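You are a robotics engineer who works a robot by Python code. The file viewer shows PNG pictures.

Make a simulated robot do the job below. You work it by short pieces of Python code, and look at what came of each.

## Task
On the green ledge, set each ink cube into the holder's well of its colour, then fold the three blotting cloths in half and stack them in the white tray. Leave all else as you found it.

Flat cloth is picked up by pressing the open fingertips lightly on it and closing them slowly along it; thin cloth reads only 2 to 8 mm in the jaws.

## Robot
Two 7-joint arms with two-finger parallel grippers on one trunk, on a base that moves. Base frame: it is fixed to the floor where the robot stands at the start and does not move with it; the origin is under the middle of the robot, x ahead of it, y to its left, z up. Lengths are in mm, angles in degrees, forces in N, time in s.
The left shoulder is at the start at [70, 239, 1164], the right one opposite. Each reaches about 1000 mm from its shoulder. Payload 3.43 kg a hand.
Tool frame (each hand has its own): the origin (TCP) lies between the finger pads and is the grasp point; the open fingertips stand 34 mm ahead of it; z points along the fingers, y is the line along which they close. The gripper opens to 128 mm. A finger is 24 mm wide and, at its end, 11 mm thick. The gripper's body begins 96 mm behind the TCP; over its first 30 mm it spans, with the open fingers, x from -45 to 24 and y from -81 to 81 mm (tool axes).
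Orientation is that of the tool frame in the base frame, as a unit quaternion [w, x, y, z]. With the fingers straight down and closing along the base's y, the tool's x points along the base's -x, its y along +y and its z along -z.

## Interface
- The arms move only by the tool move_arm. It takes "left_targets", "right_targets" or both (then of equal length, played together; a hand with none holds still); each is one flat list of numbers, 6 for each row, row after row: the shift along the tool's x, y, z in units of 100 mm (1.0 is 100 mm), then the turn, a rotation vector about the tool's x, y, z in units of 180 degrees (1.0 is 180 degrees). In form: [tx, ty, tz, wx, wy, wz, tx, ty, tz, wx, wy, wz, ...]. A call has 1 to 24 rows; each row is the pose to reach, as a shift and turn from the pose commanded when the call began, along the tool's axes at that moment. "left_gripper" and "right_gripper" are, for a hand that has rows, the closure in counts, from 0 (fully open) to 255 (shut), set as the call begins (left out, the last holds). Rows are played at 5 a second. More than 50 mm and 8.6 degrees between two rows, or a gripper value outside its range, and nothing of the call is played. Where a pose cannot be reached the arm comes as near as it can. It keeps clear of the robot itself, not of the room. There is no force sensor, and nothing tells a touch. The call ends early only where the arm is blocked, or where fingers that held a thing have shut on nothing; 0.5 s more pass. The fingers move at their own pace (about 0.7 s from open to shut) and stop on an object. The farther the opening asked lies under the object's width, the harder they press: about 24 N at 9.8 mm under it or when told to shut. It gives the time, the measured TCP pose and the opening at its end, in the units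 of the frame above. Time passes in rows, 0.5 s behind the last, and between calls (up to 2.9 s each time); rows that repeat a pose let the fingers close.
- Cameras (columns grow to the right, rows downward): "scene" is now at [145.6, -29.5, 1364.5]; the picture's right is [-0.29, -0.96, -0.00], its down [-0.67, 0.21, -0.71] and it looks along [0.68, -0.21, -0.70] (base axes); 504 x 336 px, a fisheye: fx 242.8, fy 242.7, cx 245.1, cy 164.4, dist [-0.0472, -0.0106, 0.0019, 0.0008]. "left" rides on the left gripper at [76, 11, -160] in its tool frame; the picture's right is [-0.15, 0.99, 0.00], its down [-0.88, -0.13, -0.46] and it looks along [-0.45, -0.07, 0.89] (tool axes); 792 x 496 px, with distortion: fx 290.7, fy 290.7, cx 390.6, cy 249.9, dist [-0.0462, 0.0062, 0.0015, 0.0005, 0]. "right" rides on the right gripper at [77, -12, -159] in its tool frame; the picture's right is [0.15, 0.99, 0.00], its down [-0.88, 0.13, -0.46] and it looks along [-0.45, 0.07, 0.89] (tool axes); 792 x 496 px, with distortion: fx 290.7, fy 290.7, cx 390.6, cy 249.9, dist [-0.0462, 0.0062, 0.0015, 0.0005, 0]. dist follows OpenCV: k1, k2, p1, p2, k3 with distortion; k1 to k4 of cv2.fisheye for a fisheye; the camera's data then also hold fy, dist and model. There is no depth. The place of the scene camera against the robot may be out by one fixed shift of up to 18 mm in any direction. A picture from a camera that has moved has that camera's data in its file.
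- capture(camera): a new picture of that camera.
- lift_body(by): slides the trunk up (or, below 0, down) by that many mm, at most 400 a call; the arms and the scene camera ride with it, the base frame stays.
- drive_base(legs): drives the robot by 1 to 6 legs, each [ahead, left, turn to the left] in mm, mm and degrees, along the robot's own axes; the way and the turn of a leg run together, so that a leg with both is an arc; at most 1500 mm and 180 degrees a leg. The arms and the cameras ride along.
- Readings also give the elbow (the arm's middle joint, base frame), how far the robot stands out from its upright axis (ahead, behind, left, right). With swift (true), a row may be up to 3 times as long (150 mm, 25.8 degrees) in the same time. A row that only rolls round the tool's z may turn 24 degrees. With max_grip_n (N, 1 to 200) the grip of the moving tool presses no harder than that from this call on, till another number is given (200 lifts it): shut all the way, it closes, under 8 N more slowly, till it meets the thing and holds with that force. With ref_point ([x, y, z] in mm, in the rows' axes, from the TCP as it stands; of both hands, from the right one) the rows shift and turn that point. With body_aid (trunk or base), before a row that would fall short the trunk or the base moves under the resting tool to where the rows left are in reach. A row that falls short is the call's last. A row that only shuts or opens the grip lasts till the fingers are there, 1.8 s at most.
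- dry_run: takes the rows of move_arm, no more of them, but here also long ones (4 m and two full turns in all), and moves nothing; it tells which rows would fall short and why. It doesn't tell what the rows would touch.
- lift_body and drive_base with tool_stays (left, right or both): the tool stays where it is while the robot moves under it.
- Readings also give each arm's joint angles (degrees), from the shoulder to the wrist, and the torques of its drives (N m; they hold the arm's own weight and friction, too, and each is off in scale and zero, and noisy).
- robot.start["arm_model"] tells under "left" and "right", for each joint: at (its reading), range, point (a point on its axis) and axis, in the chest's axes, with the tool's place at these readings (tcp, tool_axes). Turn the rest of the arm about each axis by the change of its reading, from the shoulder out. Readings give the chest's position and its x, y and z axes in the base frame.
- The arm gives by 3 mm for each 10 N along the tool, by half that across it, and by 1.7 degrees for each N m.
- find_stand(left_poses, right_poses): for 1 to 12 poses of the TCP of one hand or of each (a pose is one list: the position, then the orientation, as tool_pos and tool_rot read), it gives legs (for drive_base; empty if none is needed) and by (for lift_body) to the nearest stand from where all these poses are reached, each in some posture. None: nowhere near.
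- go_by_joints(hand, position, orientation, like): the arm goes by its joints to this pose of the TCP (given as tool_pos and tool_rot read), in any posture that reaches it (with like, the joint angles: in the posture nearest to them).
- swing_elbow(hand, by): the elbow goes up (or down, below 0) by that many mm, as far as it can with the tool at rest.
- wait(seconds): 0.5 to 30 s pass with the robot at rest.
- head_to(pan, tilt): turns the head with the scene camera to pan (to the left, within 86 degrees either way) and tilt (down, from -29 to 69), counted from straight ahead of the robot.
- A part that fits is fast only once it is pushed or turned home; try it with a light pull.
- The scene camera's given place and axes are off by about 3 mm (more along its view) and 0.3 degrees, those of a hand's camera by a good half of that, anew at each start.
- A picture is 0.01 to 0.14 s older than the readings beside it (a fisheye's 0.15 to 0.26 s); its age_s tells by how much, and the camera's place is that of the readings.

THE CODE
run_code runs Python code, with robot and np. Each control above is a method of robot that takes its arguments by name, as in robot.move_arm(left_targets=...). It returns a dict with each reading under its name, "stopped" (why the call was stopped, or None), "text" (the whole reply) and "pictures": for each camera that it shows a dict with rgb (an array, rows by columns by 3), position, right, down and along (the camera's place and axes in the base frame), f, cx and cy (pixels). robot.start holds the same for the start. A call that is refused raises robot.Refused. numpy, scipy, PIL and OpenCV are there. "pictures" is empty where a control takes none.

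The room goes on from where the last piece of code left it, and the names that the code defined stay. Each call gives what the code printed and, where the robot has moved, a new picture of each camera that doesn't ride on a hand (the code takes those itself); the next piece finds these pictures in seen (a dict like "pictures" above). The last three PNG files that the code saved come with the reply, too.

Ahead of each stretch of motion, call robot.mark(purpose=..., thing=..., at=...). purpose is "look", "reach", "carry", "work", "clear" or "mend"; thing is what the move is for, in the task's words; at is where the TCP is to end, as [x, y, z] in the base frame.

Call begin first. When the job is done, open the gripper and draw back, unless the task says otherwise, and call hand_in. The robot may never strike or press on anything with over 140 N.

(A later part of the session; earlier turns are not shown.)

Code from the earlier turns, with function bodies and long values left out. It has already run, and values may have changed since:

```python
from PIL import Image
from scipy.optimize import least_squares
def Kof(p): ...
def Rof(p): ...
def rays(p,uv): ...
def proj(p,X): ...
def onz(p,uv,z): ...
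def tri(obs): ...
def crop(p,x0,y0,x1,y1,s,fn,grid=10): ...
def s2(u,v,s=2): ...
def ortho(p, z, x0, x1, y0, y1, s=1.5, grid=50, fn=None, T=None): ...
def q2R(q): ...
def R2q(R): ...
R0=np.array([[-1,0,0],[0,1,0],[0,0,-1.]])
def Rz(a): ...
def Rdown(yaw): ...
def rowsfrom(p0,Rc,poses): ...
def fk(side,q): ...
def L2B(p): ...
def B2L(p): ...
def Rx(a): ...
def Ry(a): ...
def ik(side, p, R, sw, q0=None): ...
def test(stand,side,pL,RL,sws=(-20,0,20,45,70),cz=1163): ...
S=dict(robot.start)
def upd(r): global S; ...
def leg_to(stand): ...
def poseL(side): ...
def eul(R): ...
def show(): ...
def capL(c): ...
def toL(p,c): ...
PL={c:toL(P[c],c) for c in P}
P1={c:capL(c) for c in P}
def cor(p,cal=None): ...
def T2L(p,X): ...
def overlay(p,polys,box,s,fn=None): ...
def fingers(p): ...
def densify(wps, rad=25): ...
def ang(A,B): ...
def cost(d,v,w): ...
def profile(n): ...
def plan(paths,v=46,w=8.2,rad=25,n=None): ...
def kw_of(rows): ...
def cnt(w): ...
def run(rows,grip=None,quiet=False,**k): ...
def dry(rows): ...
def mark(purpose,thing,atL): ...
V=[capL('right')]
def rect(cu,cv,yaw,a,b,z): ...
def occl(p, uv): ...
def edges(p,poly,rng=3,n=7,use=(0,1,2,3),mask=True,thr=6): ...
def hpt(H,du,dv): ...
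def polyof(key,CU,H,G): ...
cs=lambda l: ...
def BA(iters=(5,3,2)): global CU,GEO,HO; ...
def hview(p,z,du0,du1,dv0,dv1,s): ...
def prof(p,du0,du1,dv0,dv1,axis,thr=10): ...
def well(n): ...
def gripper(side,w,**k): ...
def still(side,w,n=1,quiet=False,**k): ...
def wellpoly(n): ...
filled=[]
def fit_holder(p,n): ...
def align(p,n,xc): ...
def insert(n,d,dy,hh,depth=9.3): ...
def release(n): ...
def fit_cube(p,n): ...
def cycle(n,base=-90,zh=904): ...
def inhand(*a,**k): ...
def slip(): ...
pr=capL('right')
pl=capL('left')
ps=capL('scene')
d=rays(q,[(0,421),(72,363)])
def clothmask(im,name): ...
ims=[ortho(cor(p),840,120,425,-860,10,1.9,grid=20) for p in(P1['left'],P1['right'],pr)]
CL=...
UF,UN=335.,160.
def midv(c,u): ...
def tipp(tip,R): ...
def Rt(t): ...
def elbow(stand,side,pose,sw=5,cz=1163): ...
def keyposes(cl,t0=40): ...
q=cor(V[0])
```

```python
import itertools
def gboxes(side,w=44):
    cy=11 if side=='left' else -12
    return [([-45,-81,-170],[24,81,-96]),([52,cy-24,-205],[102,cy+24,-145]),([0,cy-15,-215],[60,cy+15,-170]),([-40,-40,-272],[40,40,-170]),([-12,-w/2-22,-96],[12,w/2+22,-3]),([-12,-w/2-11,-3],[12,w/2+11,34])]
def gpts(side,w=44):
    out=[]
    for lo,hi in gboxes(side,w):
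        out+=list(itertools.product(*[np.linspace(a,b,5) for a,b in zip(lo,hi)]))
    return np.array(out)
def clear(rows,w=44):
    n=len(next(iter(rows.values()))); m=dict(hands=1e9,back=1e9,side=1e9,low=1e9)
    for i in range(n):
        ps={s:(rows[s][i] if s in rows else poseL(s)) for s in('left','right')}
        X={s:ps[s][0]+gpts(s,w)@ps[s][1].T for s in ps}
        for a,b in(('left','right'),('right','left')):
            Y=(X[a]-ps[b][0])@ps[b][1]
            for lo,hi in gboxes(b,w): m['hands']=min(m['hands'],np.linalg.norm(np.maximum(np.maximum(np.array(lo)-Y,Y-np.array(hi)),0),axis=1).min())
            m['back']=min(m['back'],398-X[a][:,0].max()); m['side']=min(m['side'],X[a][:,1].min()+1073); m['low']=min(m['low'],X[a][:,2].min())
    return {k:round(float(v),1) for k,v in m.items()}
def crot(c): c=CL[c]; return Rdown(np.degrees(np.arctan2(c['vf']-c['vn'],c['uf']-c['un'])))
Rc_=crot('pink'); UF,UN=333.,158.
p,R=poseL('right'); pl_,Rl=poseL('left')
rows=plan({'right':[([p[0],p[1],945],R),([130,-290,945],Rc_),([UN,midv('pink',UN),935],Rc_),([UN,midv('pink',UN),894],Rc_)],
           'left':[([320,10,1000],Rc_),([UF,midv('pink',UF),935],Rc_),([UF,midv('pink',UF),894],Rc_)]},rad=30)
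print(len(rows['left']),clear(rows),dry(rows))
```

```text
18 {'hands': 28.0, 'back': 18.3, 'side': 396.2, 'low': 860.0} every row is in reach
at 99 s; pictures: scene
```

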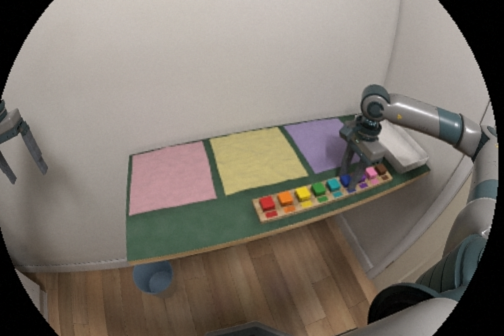

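```python
mark('reach','pink blotting cloth',[UN,midv('pink',UN),872])
run(rows,{'left':44,'right':44})
def look(tag='',sbox=(100,60,400,280),ss=4):
    global pl,pr,ps
    pl,pr,ps=capL('left'),capL('right'),capL('scene')
    Image.fromarray(pl['rgb']).resize((1188,744),Image.LANCZOS).save('l.png')
    Image.fromarray(pr['rgb']).resize((1188,744),Image.LANCZOS).save('r.png')
    crop(ps,*sbox,ss,'s.png',grid=0)
    HIST.append((tag,pl,pr,ps))
HIST=[]
look('pink hover',(60,40,360,280))
```

```text
t 103.6 stopped None base [-402.33 -199.08] -0.2 chest z 1160.0
  left [ 333.9  -144.03  895.7 ] [-0.21 -0.25 -1.18] w 44.4 elbow [  90.   97. 1150.] q [  89.   12.  -92.   63.  -91.   87. -130.]
  right [ 158.85 -141.08  896.1 ] [ 0.11  0.01 -1.18] w 45.1 elbow [  91. -473. 1160.] q [ 90.   9. -94.  94. -90.  86. -94.]
at 104 s; pictures: scene, l.png, r.png, s.png
```

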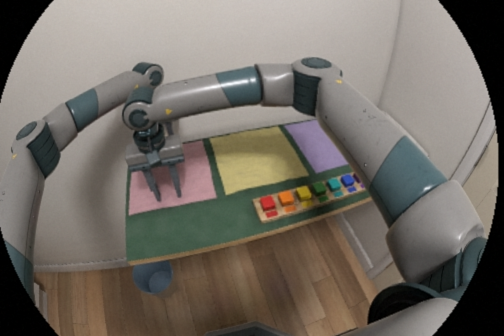

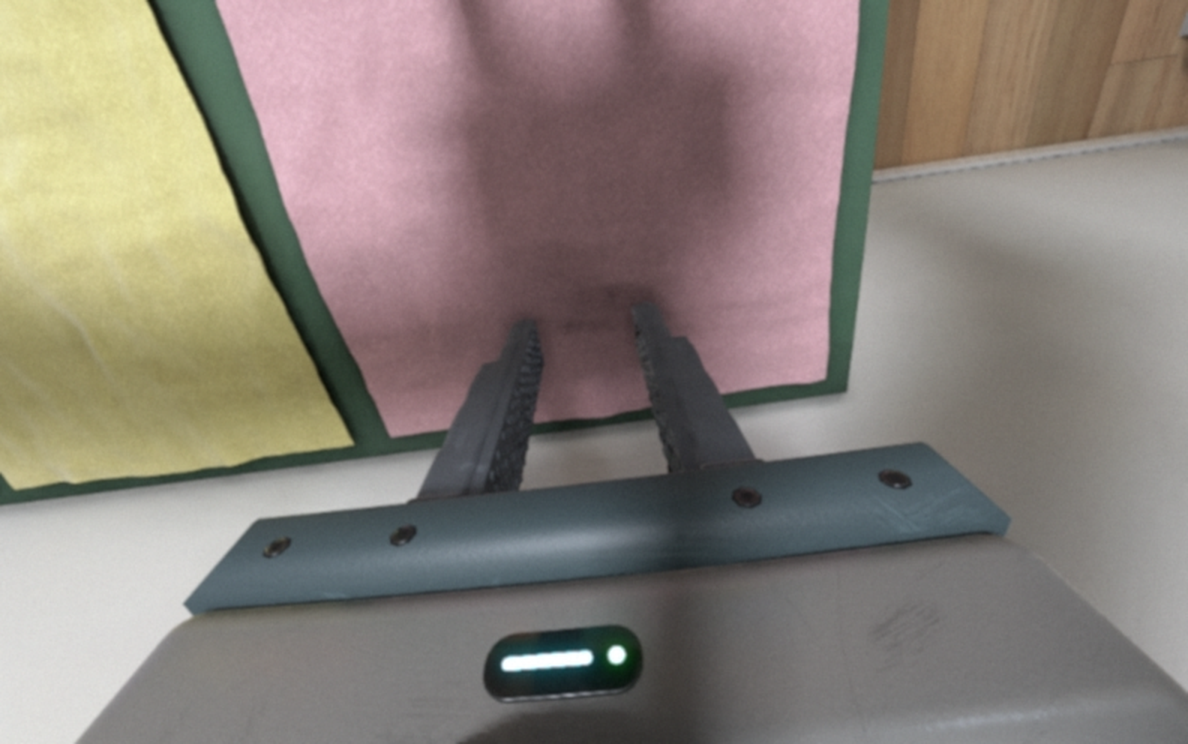

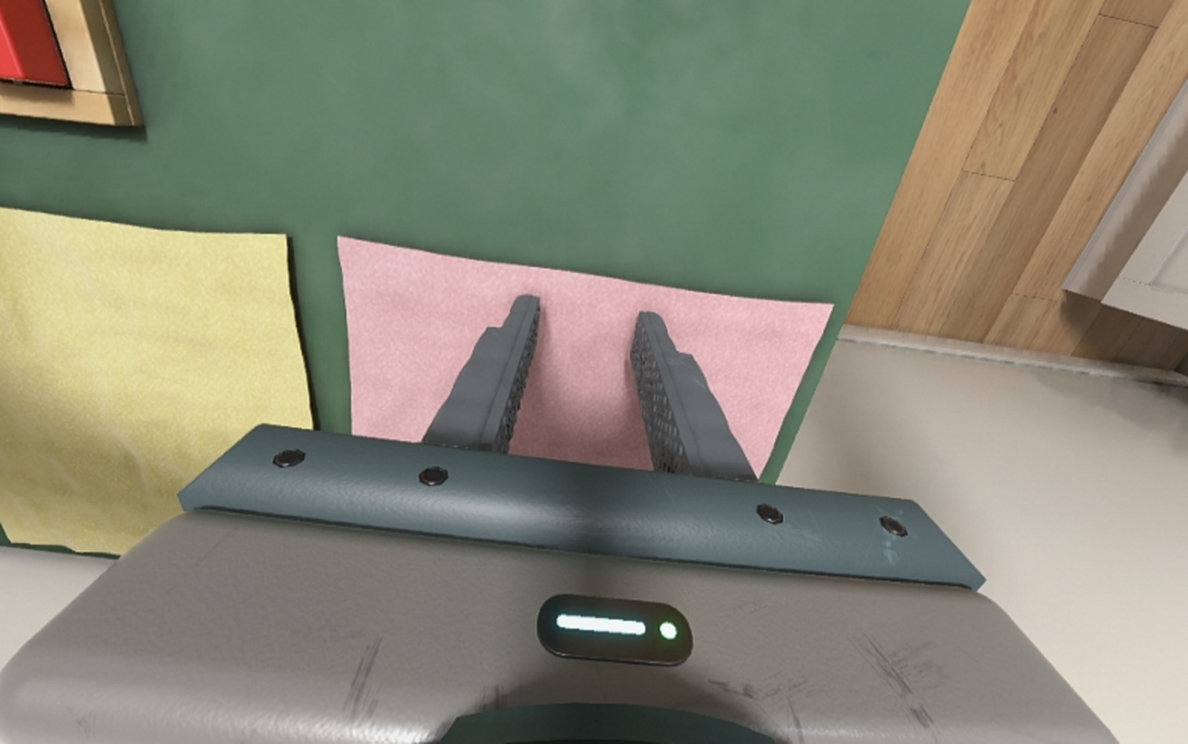

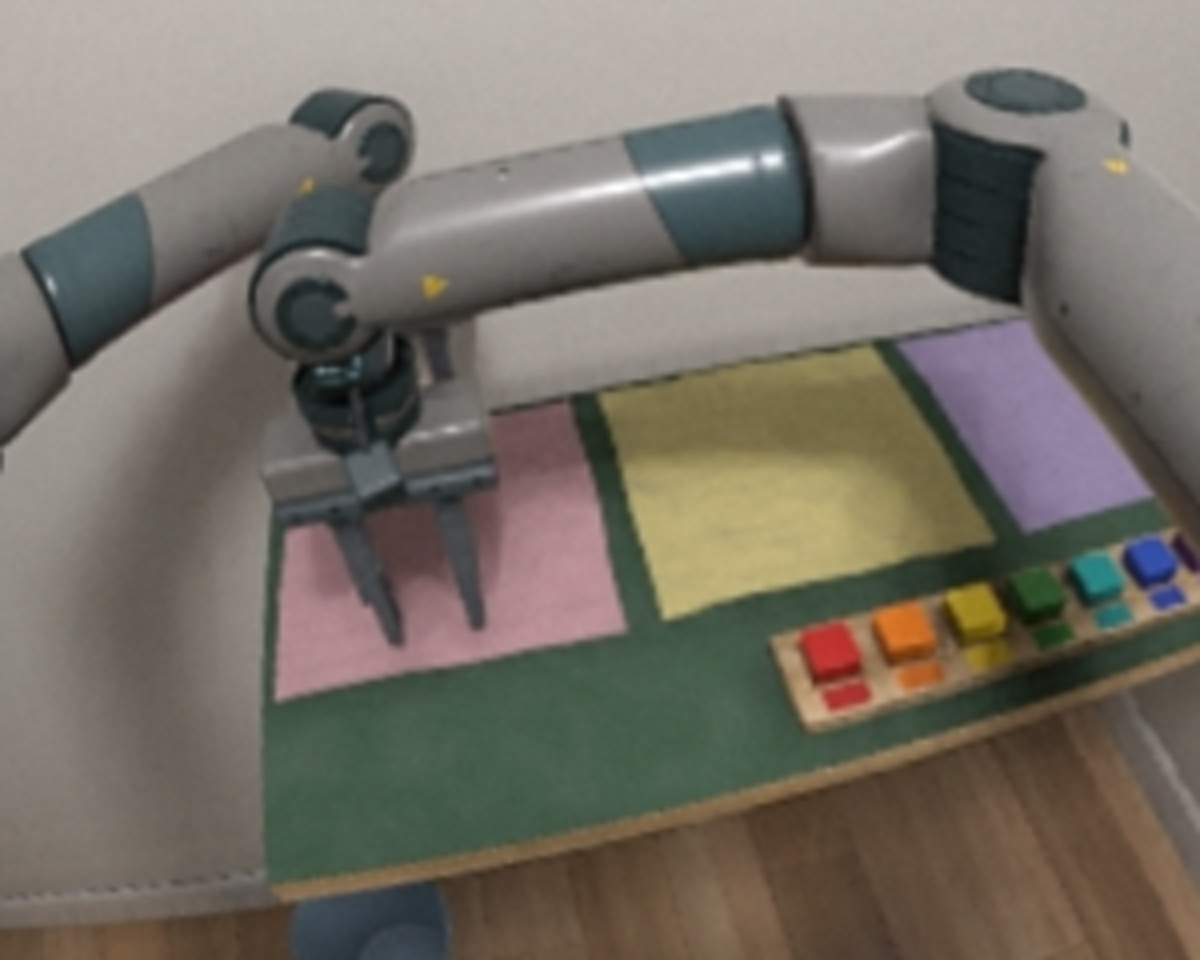

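```python
def span(p,name,u,v0,v1,z=840.3):
    im=ortho(cor(p),z,u-4,u+4,v0,v1,2,grid=0); m=clothmask(im,name).mean(0)>.5; i=np.where(m)[0]
    return v1-i[0]/2, v1-(i[-1]+1)/2
for p,us in((pl,(250,300,333,360)),(pr,(145,158,180,200))):
    for u in us:
        a,b=span(p,'pink',u,-285,-5); print(p['cam'],u,a,b,(a+b)/2,round(midv('pink',u),1))
print(tri([(cor(pl),s2(389,437,1.5)),(cor(P1['left']),s2(643,615)),(cor(V[0]),s2(1394,363))]), tri([(cor(pl),s2(826,380,1.5)),(cor(P1['left']),s2(933,583))]))
print(tri([(cor(pr),s2(338,236,1.5)),(cor(P1['right']),s2(1266,568))]),tri([(cor(pr),s2(833,305,1.5)),(cor(P1['right']),s2(1566,610))]))
print(S['left_joint torques'],S['right_joint torques'])
def down_to(c,z,Rc_):
    rows={}
    for s,u in(('left',UF),('right',UN)):
        p,_=poseL(s); t=np.array([u,midv(c,u),z]); rows[s]=[(np.r_[t[:2],max(z+9,p[2]-14)],Rc_),(t+[0,0,3],Rc_),(t,Rc_)]
    return run(rows)
down_to('pink',872,Rc_)
print(S['left_joint torques'],S['right_joint torques'])
look('pink pressed',(60,40,360,280))
```

```text
left 250 -18.0 -273.5 -145.75 -142.9
left 300 -20.5 -275.0 -147.75 -144.0
left 333 -21.0 -272.5 -146.75 -144.7
left 360 -20.0 -272.0 -146.0 -145.3
right 145 -14.5 -265.5 -140.0 -140.7
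right 158 -15.0 -265.5 -140.25 -141.0
right 180 -16.5 -266.0 -141.25 -141.4
right 200 -17.0 -267.0 -142.0 -141.9
(array([ 385.44, -270.6 ,  843.28]), [0.4, 0.4, 0.2]) (array([387.7 , -21.99, 846.58]), [0.3, 0.3])
(array([ 134.97, -265.42,  840.16]), [0.4, 0.4]) (array([137.68, -15.35, 842.08]), [0.3, 0.3])
[31.41, 0.39, 8.29, -0.8, 0.12, -0.18, -0.1] [26.77, -0.95, 8.24, -0.26, 0.01, -0.04, -0.07]
t 104.9 stopped None base [-402.33 -199.08] -0.2 chest z 1160.3
  left [ 333.62 -144.79  875.2 ] [-0.01  0.11 -1.07] w 44.4 elbow [  91.   92. 1138.] q [  87.   12.  -92.   62.  -91.   86. -131.]
  right [ 158.23 -140.99  875.5 ] [ 0.14 -0.22 -1.18] w 43.7 elbow [  91. -472. 1147.] q [ 88.   9. -95.  94. -92.  84. -94.]
[26.99, -0.47, 6.8, -0.63, 0.13, -0.45, -0.09] [22.6, -1.59, 5.24, 0.57, 0.29, -0.25, -0.09]
at 105 s; pictures: scene, l.png, r.png, s.png
```

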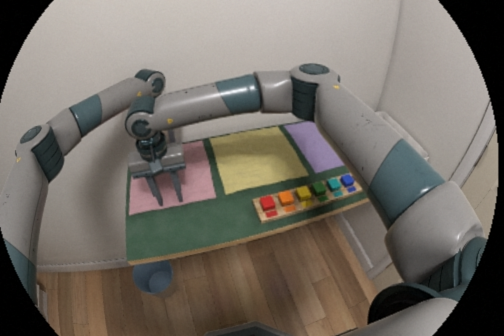

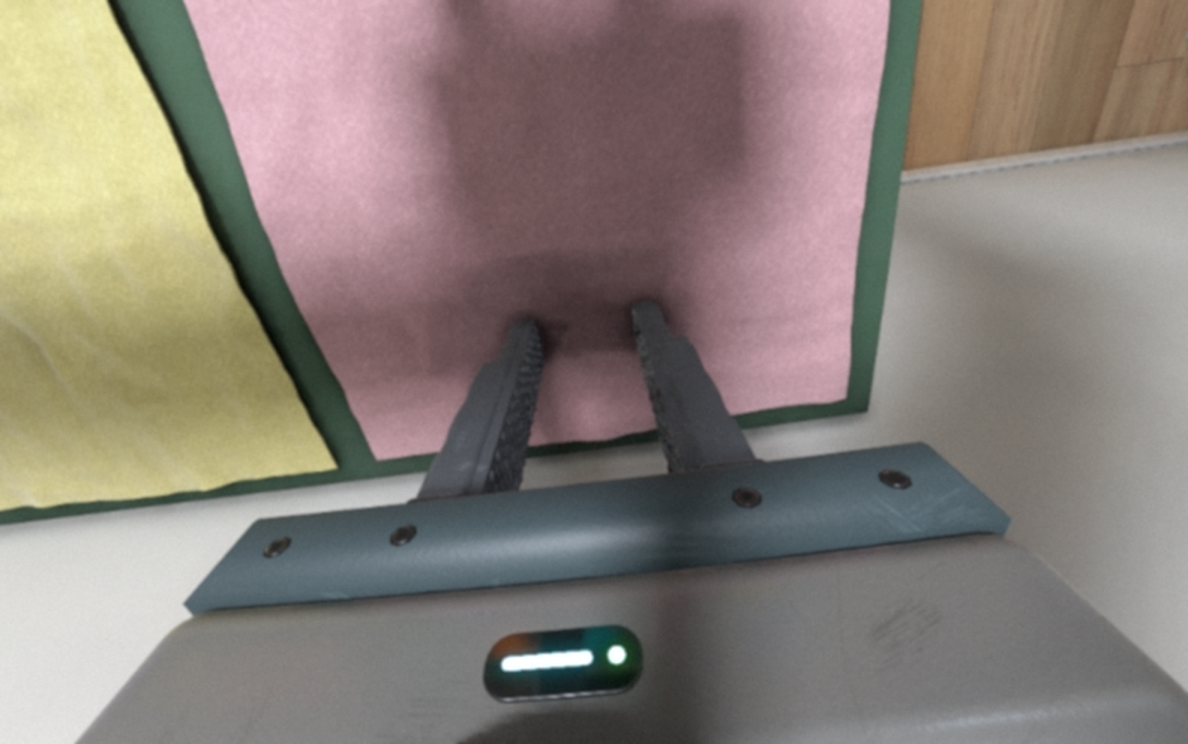

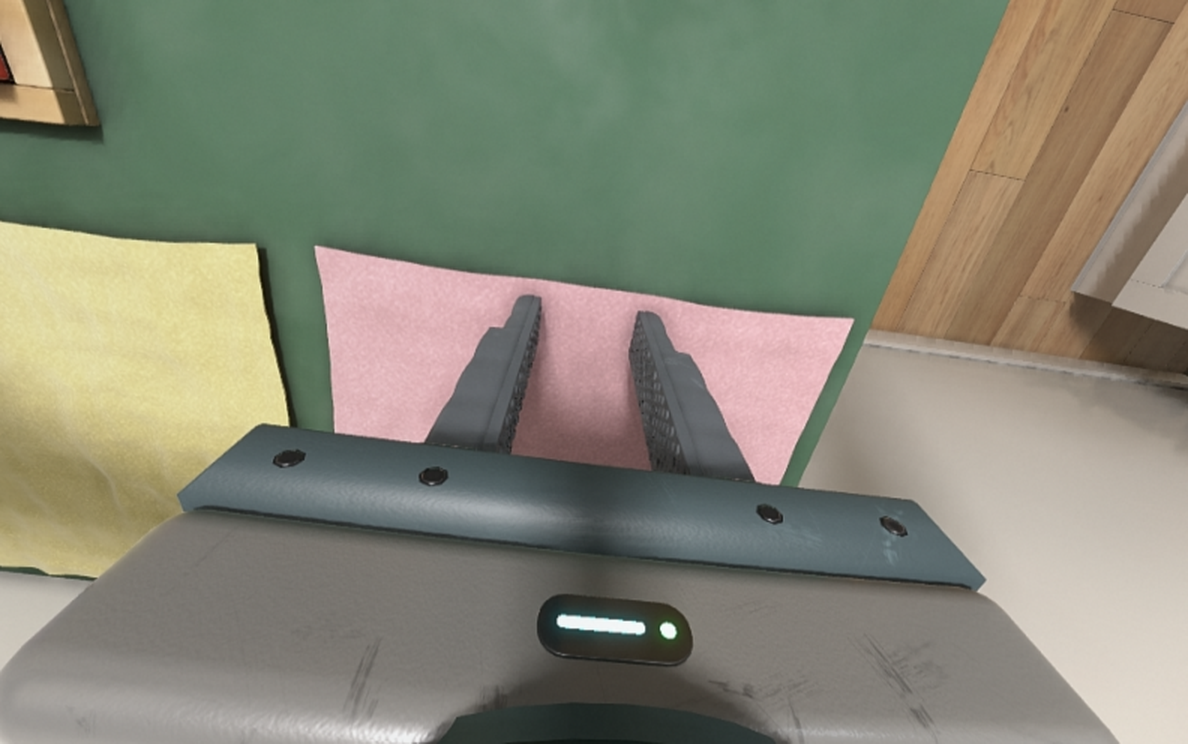

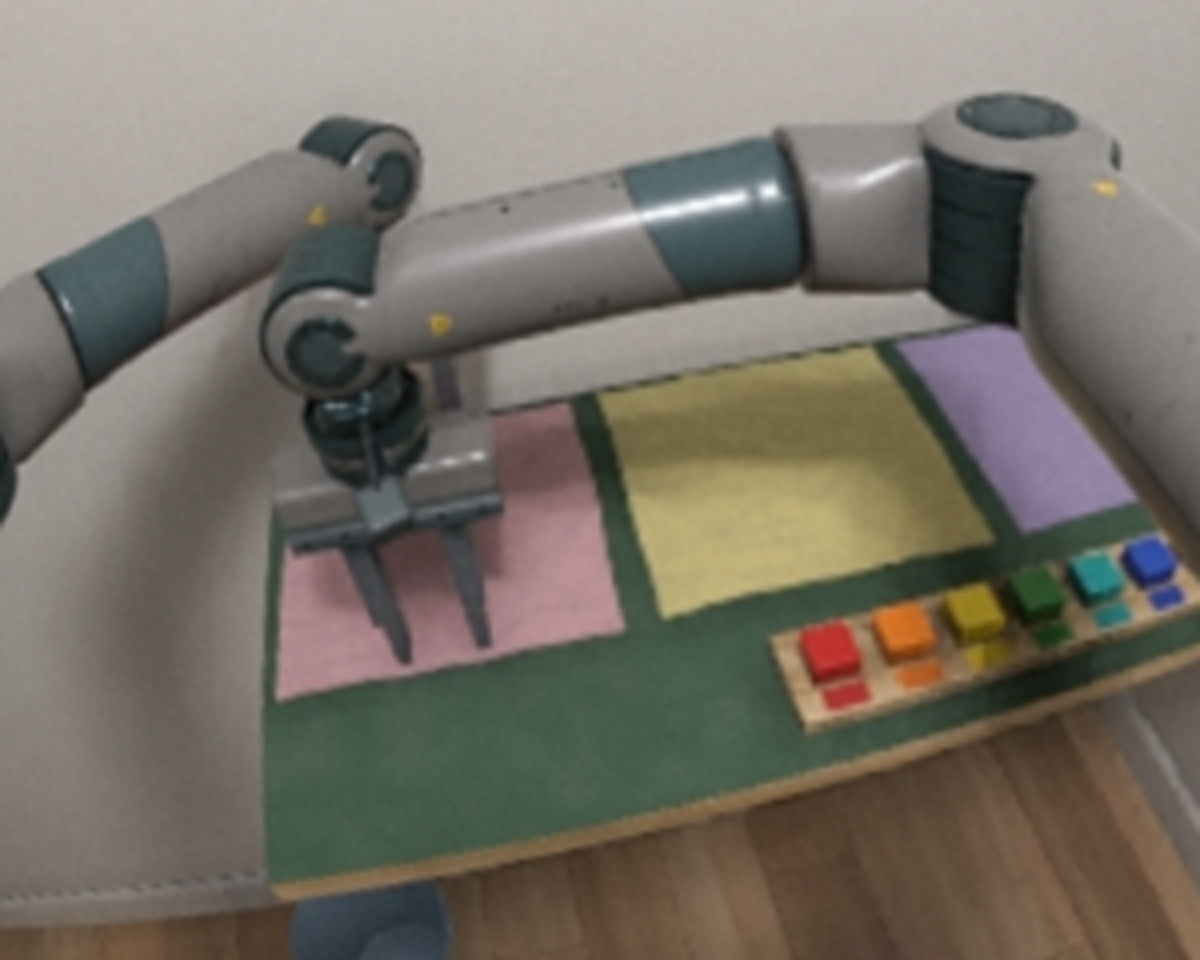

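```python
def both_grip(w,n=1,**k):
    r=upd(robot.move_arm(left_targets=[0.]*6*n,right_targets=[0.]*6*n,left_gripper=cnt(w),right_gripper=cnt(w),**k)); show(); return r
mark('work','pink blotting cloth',poseL('right')[0])
both_grip(0,max_grip_n=7)
print(S['left_joint torques'],S['right_joint torques'])
look('pink pinched',(60,40,360,280))
```

```text
t 109.3 stopped None base [-402.33 -199.08] -0.2 chest z 1160.1
  left [ 333.49 -145.22  875.3 ] [ 0.02 -0.23 -1.18] w 2.2 elbow [  91.   93. 1138.] q [  87.   12.  -92.   62.  -91.   86. -130.]
  right [ 157.83 -140.45  875.5 ] [ 0.14 -0.22 -1.18] w 2.6 elbow [  91. -472. 1147.] q [ 88.   8. -95.  94. -92.  84. -94.]
[27.44, 1.1, 6.2, -0.27, 0.02, -0.27, -0.04] [22.5, -1.51, 5.15, 0.38, 0.1, -0.12, -0.08]
at 109 s; pictures: scene, l.png, r.png, s.png
```

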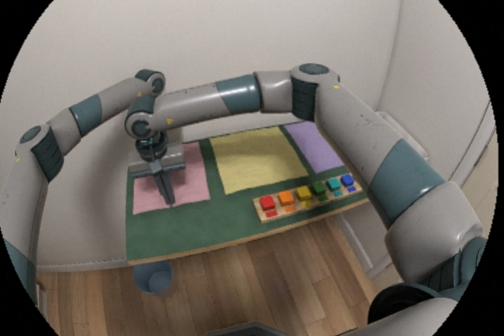

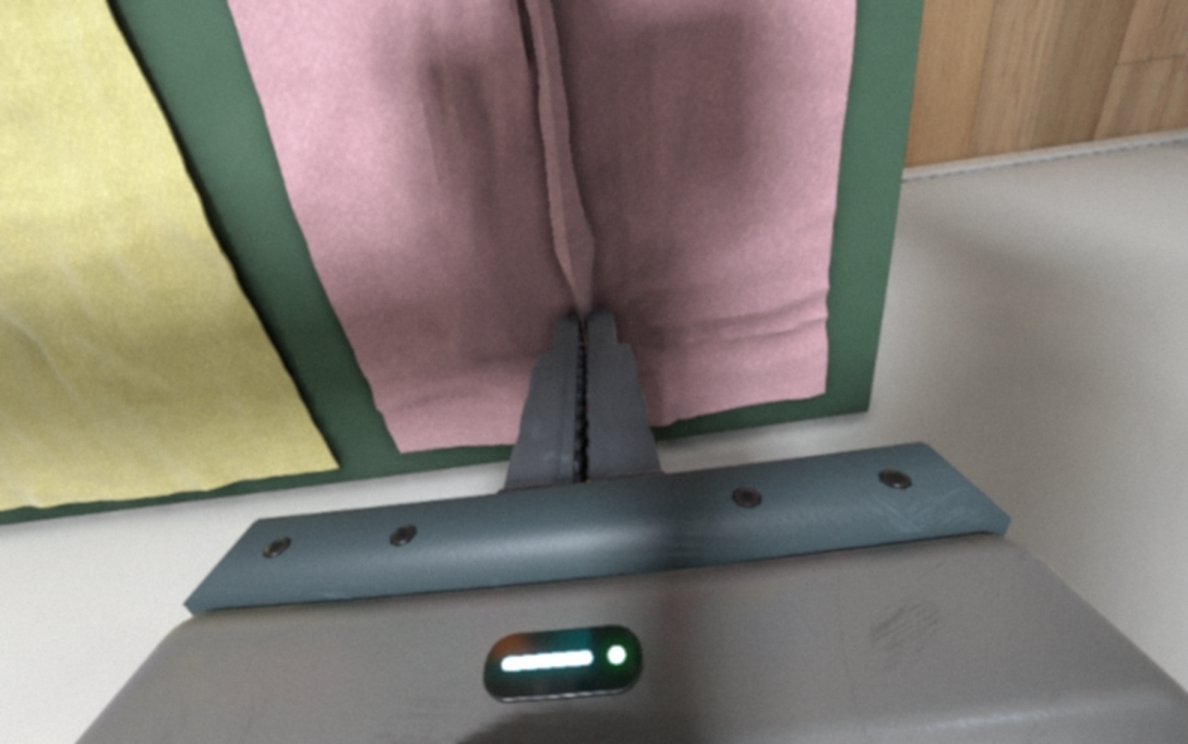

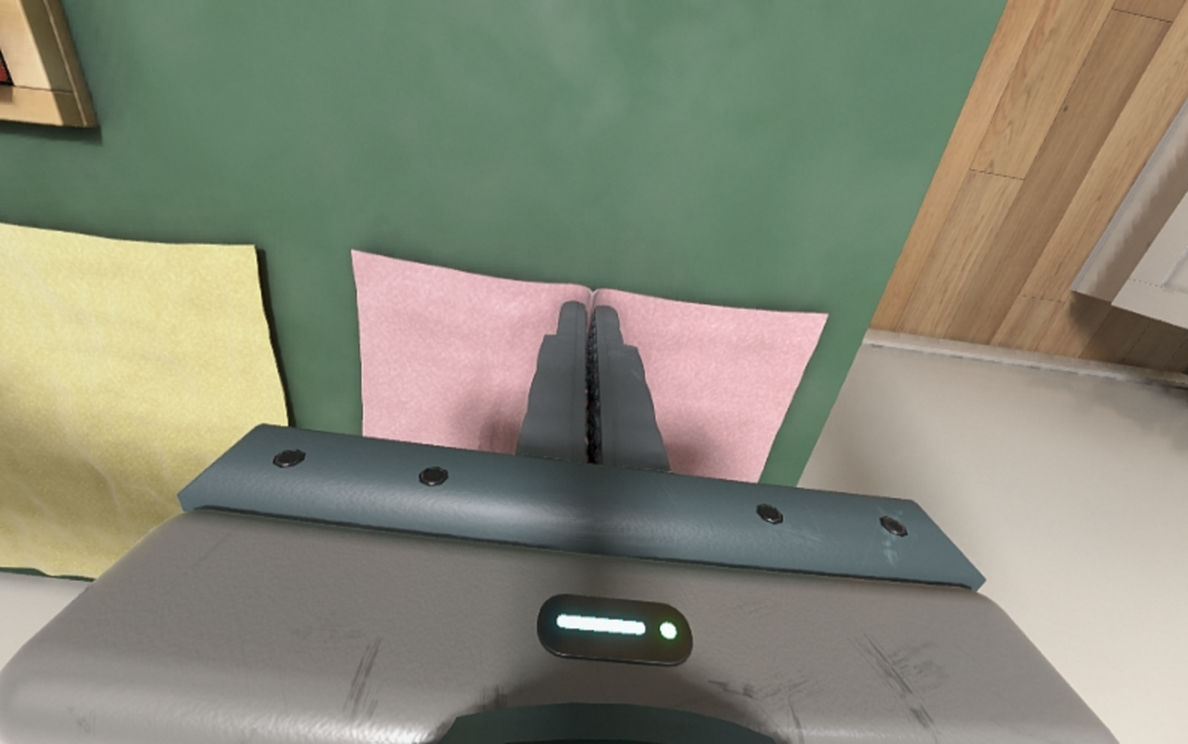

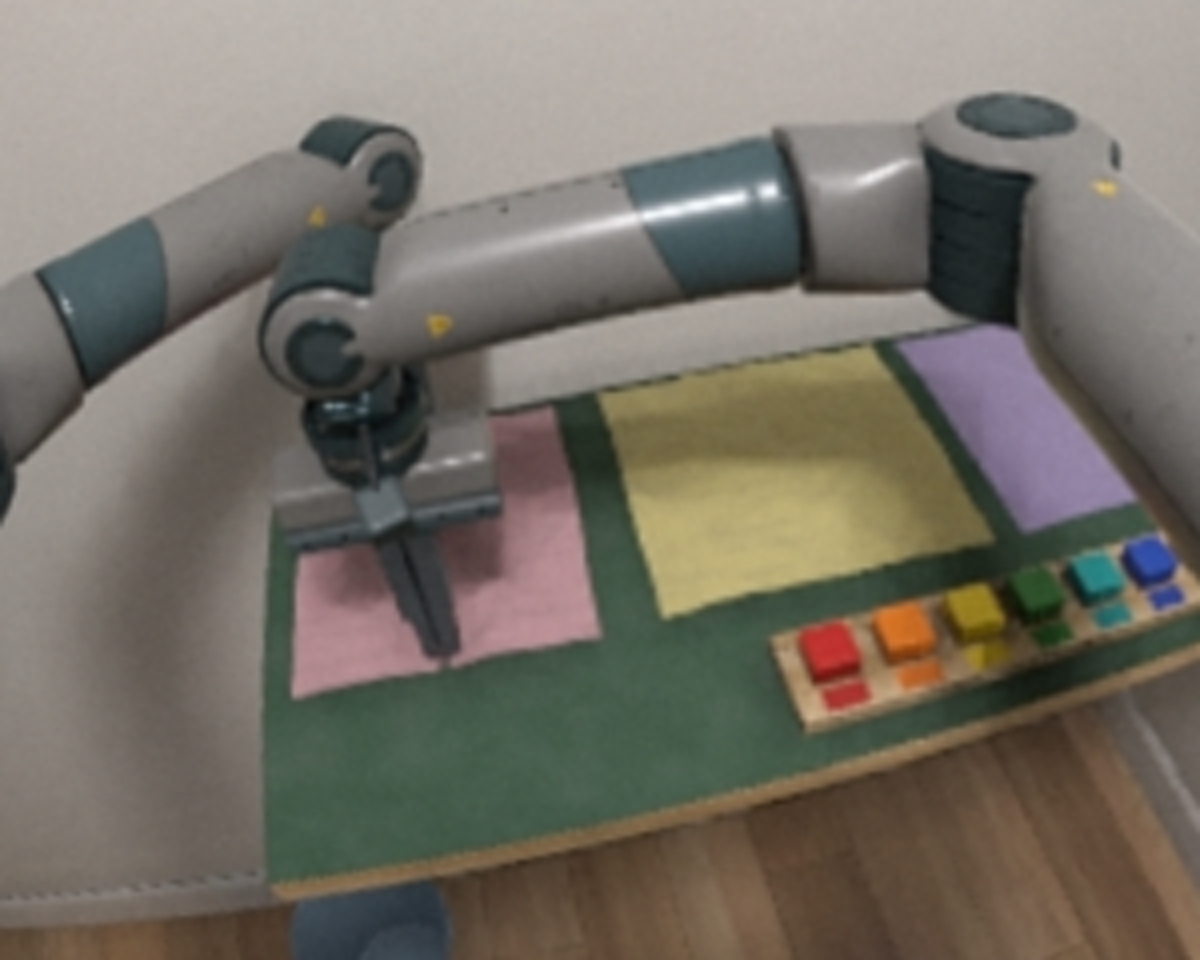

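```python
mark('work','pink blotting cloth',[85,-141,1040])
a,Ra=poseL('left'); b,Rb=poseL('right')
rows=plan({'left':[(a+[-1,0,125],Ra),([258,a[1],1043],Ra)],'right':[(b+[0,0,125],Rb),([85,b[1],1043],Rb)]},v=28,rad=40)
print(len(rows['left']),clear(rows,3))
run(rows,max_grip_n=15)
look('pink lifted',(40,20,340,260))
print(onz(cor(PL['right']),[s2(1492,275)],0),onz(cor(V[0]),[s2(175,292)],0))
```

```text
9 {'hands': 26.0, 'back': 18.3, 'side': 845.8, 'low': 855.0}
t 112.4 stopped None base [-402.33 -199.08] -0.2 chest z 1163.3
  left [ 258.64 -144.59 1040.5 ] [ 0.    0.   -1.18] w 2.2 elbow [  77.  140. 1231.] q [  99.   18.  -86.   81.  -83.   98. -117.]
  right [  84.96 -141.31 1039.6 ] [ 0.01 -0.11 -1.18] w 2.6 elbow [  82. -479. 1252.] q [102.  10. -85. 105. -78.  93. -83.]
[[-478.56  939.52    0.  ]] [[-1032.37  -458.92     0.  ]]
at 112 s; pictures: scene, l.png, r.png, s.png
```

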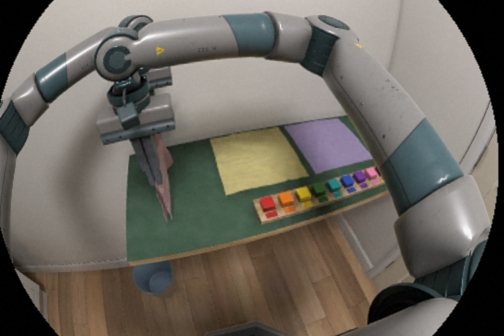

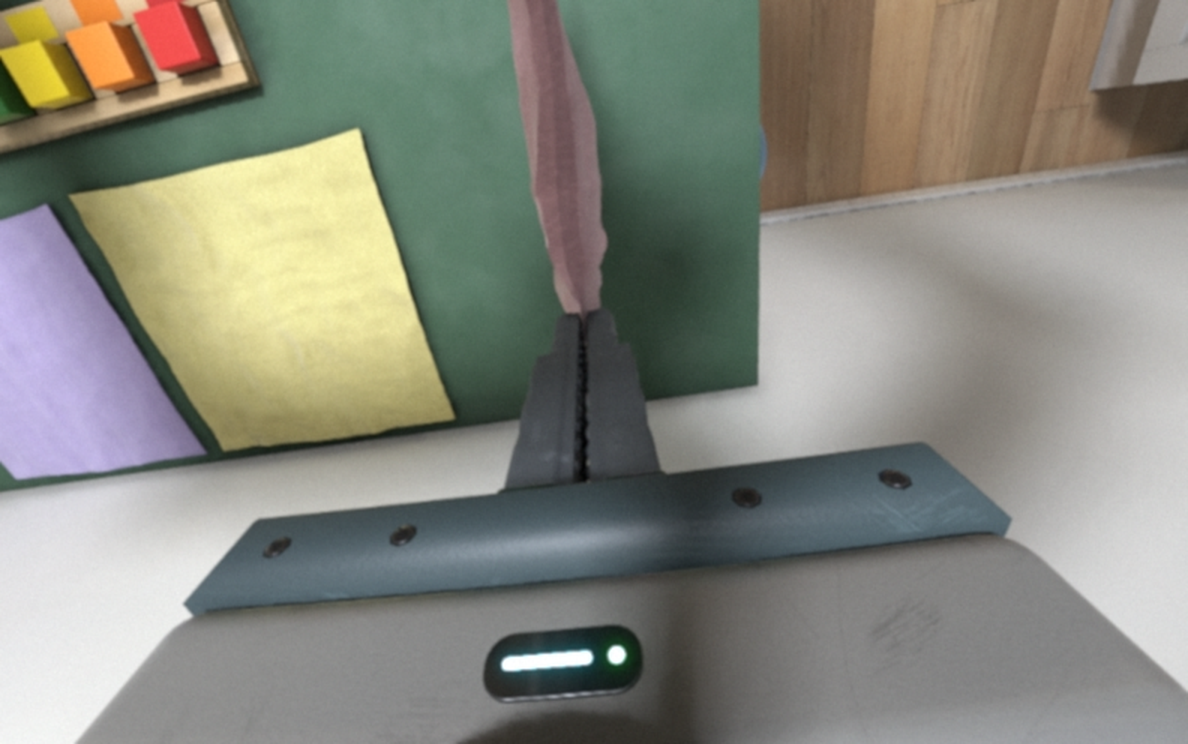

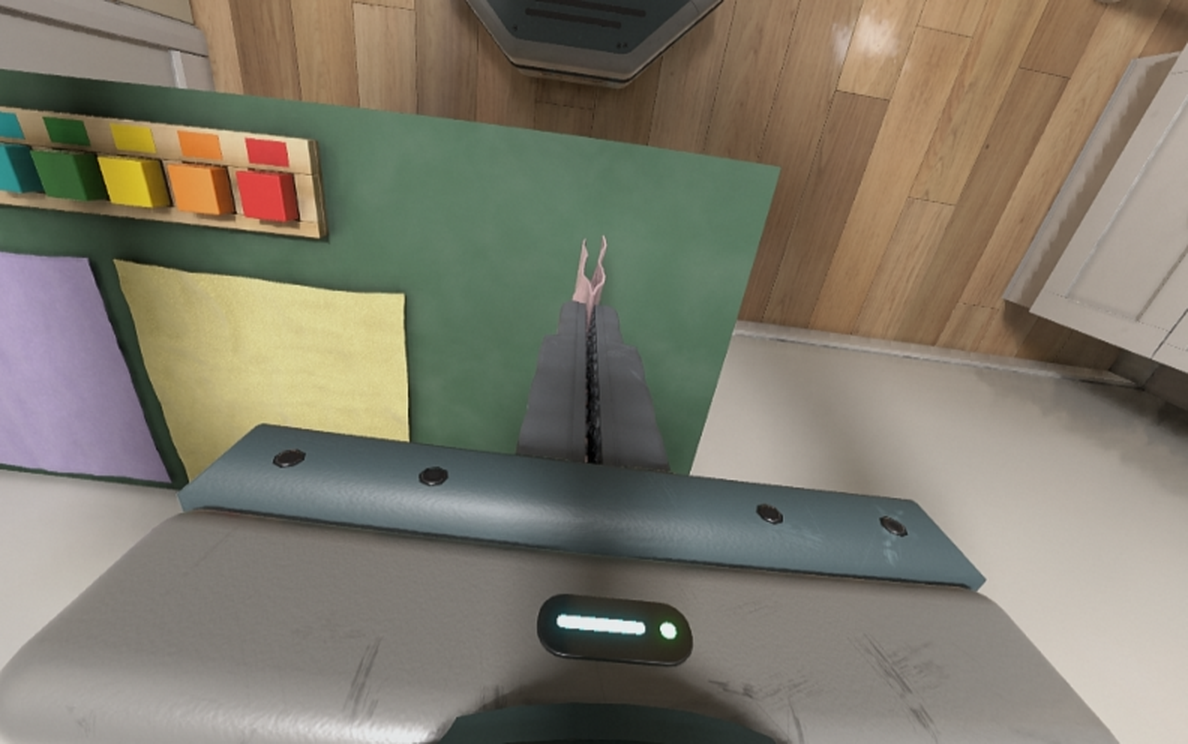

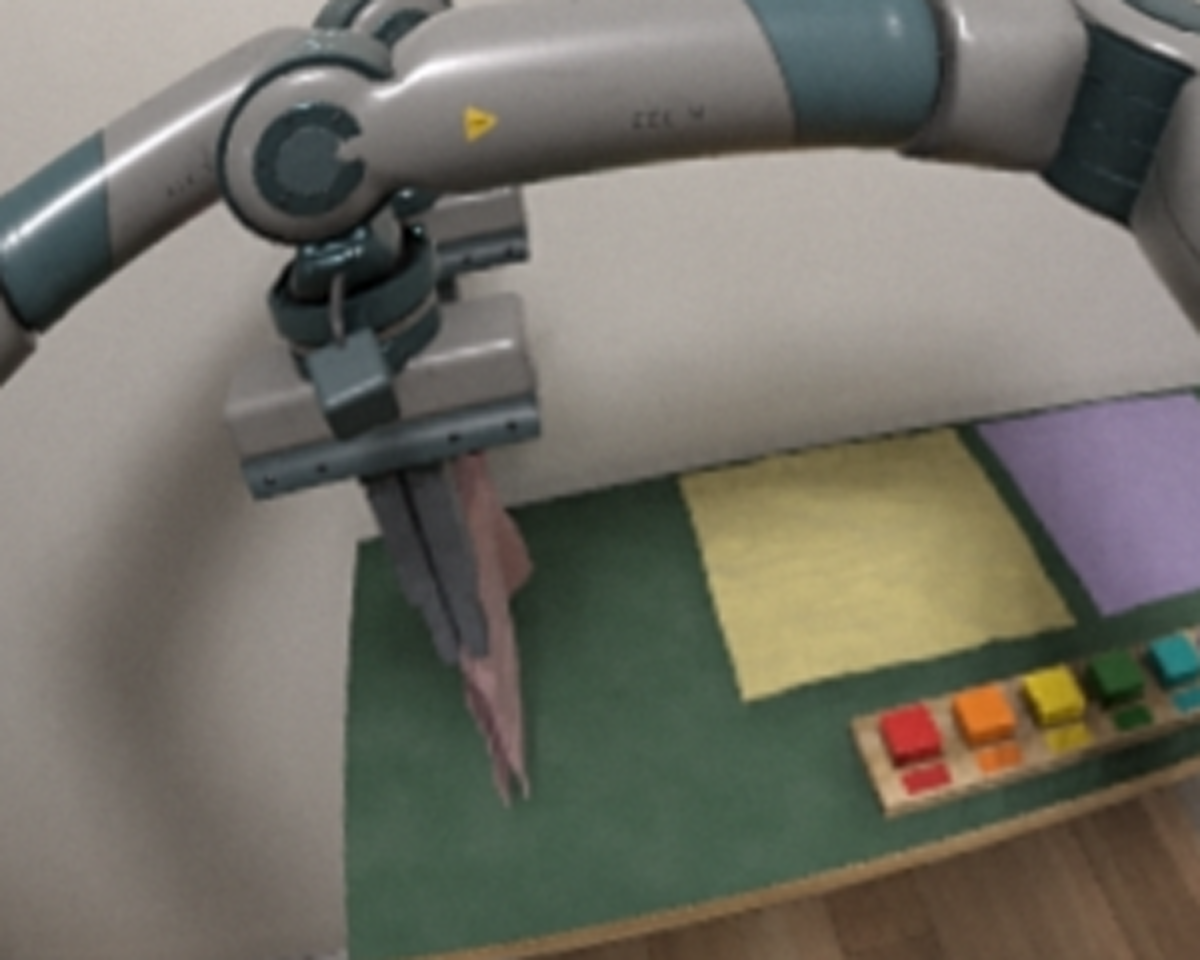

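```python
# scene camera shift from known points
known=[([136.5,-290.8,840.3],(40+745/4,20+701/4)),([133.6,-540.5,840.3],(40+1076/4,20+625/4)),([135.8,-566,840],(40+1104/4,20+616/4)),([388,-296,841],(40+681/4,20+478/4)),([386,-549,841],(40+956/4,20+428/4)),([398,-2,838],(40+358/4,20+540/4))]
def f(x):
    q=dict(ps); q['position']=ps['position']+x; return (proj(q,[k[0] for k in known])+.5-[k[1] for k in known]).ravel()
s=least_squares(f,np.zeros(3)); SC=Rz(-0.2).T@s.x; print('scene shift',s.x,s.fun)
def cors(p):
    q=dict(p); q['position']=p['position']+Rz(p.get('hd',-0.2))@SC; return q
print(tri([(cors(ps),(40+527/4-.5,20+799/4-.5)),(cor(pr),s2(585,238,1.5))]),tri([(cors(ps),(40+508/4-.5,20+808/4-.5)),(cor(pr),s2(605,235,1.5))]))
for st in[(-300,-365,-35),(-320,-380,-36)]:
    print(st); L,Rr=keyposes(['yellow','purple'],40)
    for a,b in zip(L,Rr):
        test(st,'left',a[0],a[1],(5,)); test(st,'right',b[0],b[1],(5,))
```

```text
scene shift [-6.24  8.21 -9.76] [ 0.32  0.19  0.02 -0.3  -0.12 -0.39  0.07 -0.23 -0.19 -0.01 -0.23  0.8 ]
(array([  63.76, -143.17,  888.62]), [1.6, 1.6]) (array([  60.33, -130.28,  888.07]), [1.0, 1.0])
(-300, -365, -35)
   left 5 q [ 88.  55. -97. 111. -94.  83. -89.] err 0.0 elbow [ 305.  -87. 1153.] wrist [ 333. -421. 1108.]
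   right 5 q [  89.  -13.  -98.   94.  -92.   83. -107.] err 0.0 elbow [  27. -725. 1152.] wrist [ 158. -417. 1108.]
   left 5 q [ 88.  18. -96.  71. -89.  83. -91.] err 0.0 elbow [ 292. -362. 1148.] wrist [ 333. -695. 1108.]
   right 5 q [  89.   17.  -97.   99.  -92.   83. -133.] err 0.0 elbow [ -93. -914. 1152.] wrist [ 158. -692. 1108.]
   left 5 q [ 94.  -7. -94.  41. -79.  51. -99.] err 0.0 elbow [ 187. -516. 1191.] wrist [ 260. -846. 1197.]
   right 5 q [  97.   37.  -96.  103. -120.  107. -154.] err 0.0 elbow [-220. -993. 1208.] wrist [  85. -846. 1197.]
   left 5 q [  84.   12.  -98.   74. -102.   35.  -77.] err 0.0 elbow [ 271. -402. 1115.] wrist [ 260. -734. 1051.]
   right 5 q [  84.   27. -100.  110. -130.  113. -135.] err 0.0 elbow [-158. -960. 1116.] wrist [  85. -734. 1051.]
(-320, -380, -36)
   left 5 q [ 88.  58. -97. 109. -93.  83. -93.] err 0.0 elbow [ 283.  -90. 1153.] wrist [ 333. -421. 1108.]
   right 5 q [  89.  -17.  -98.   88.  -91.   83. -111.] err 0.0 elbow [   9. -717. 1151.] wrist [ 158. -417. 1108.]
   left 5 q [ 88.  21. -96.  72. -89.  83. -93.] err 0.0 elbow [ 281. -363. 1148.] wrist [ 333. -695. 1108.]
   right 5 q [  89.   12.  -97.   94.  -92.   83. -134.] err 0.0 elbow [ -97. -909. 1152.] wrist [ 158. -692. 1108.]
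   left 5 q [ 94.  -3. -94.  45. -79.  51. -99.] err 0.0 elbow [ 188. -516. 1192.] wrist [ 260. -846. 1197.]
   right 5 q [  97.   32.  -95.  100. -119.  108. -153.] err 0.0 elbow [-219. -995. 1207.] wrist [  85. -846. 1197.]
   left 5 q [  84.   16.  -98.   75. -101.   35.  -79.] err 0.0 elbow [ 263. -402. 1115.] wrist [ 260. -734. 1051.]
   right 5 q [  84.   23. -100.  106. -129.  113. -135.] err 0.0 elbow [-159. -959. 1116.] wrist [  85. -734. 1051.]
at 112 s; pictures: none, as the robot has not moved
```

```python
leg=leg_to((-310,-355,-39)); print(leg)
mark('carry','pink blotting cloth',[105,-616,1040])
r=upd(robot.drive_base(legs=[leg])); show(); print(S['stands out'])
look('after drive',(100,20,400,260))
```

```text
[141.9826740638521, -118.15269507162259, -38.8]
t 115.1 stopped None base [-313.44 -358.29] -39.8 chest z 1163.3
  left [ 232.94 -740.42 1040.  ] [  0.     0.   -40.81] w 2.2 elbow [ 274. -405. 1231.] q [  99.   18.  -86.   81.  -83.   98. -117.]
  right [ 101.54 -627.35 1039.6 ] [  0.     0.   -40.81] w 2.6 elbow [-116. -885. 1252.] q [102.  10. -85. 105. -78.  93. -83.]
[720.0, 300.0, 410.0, 340.0]
at 115 s; pictures: scene, l.png, r.png, s.png
```

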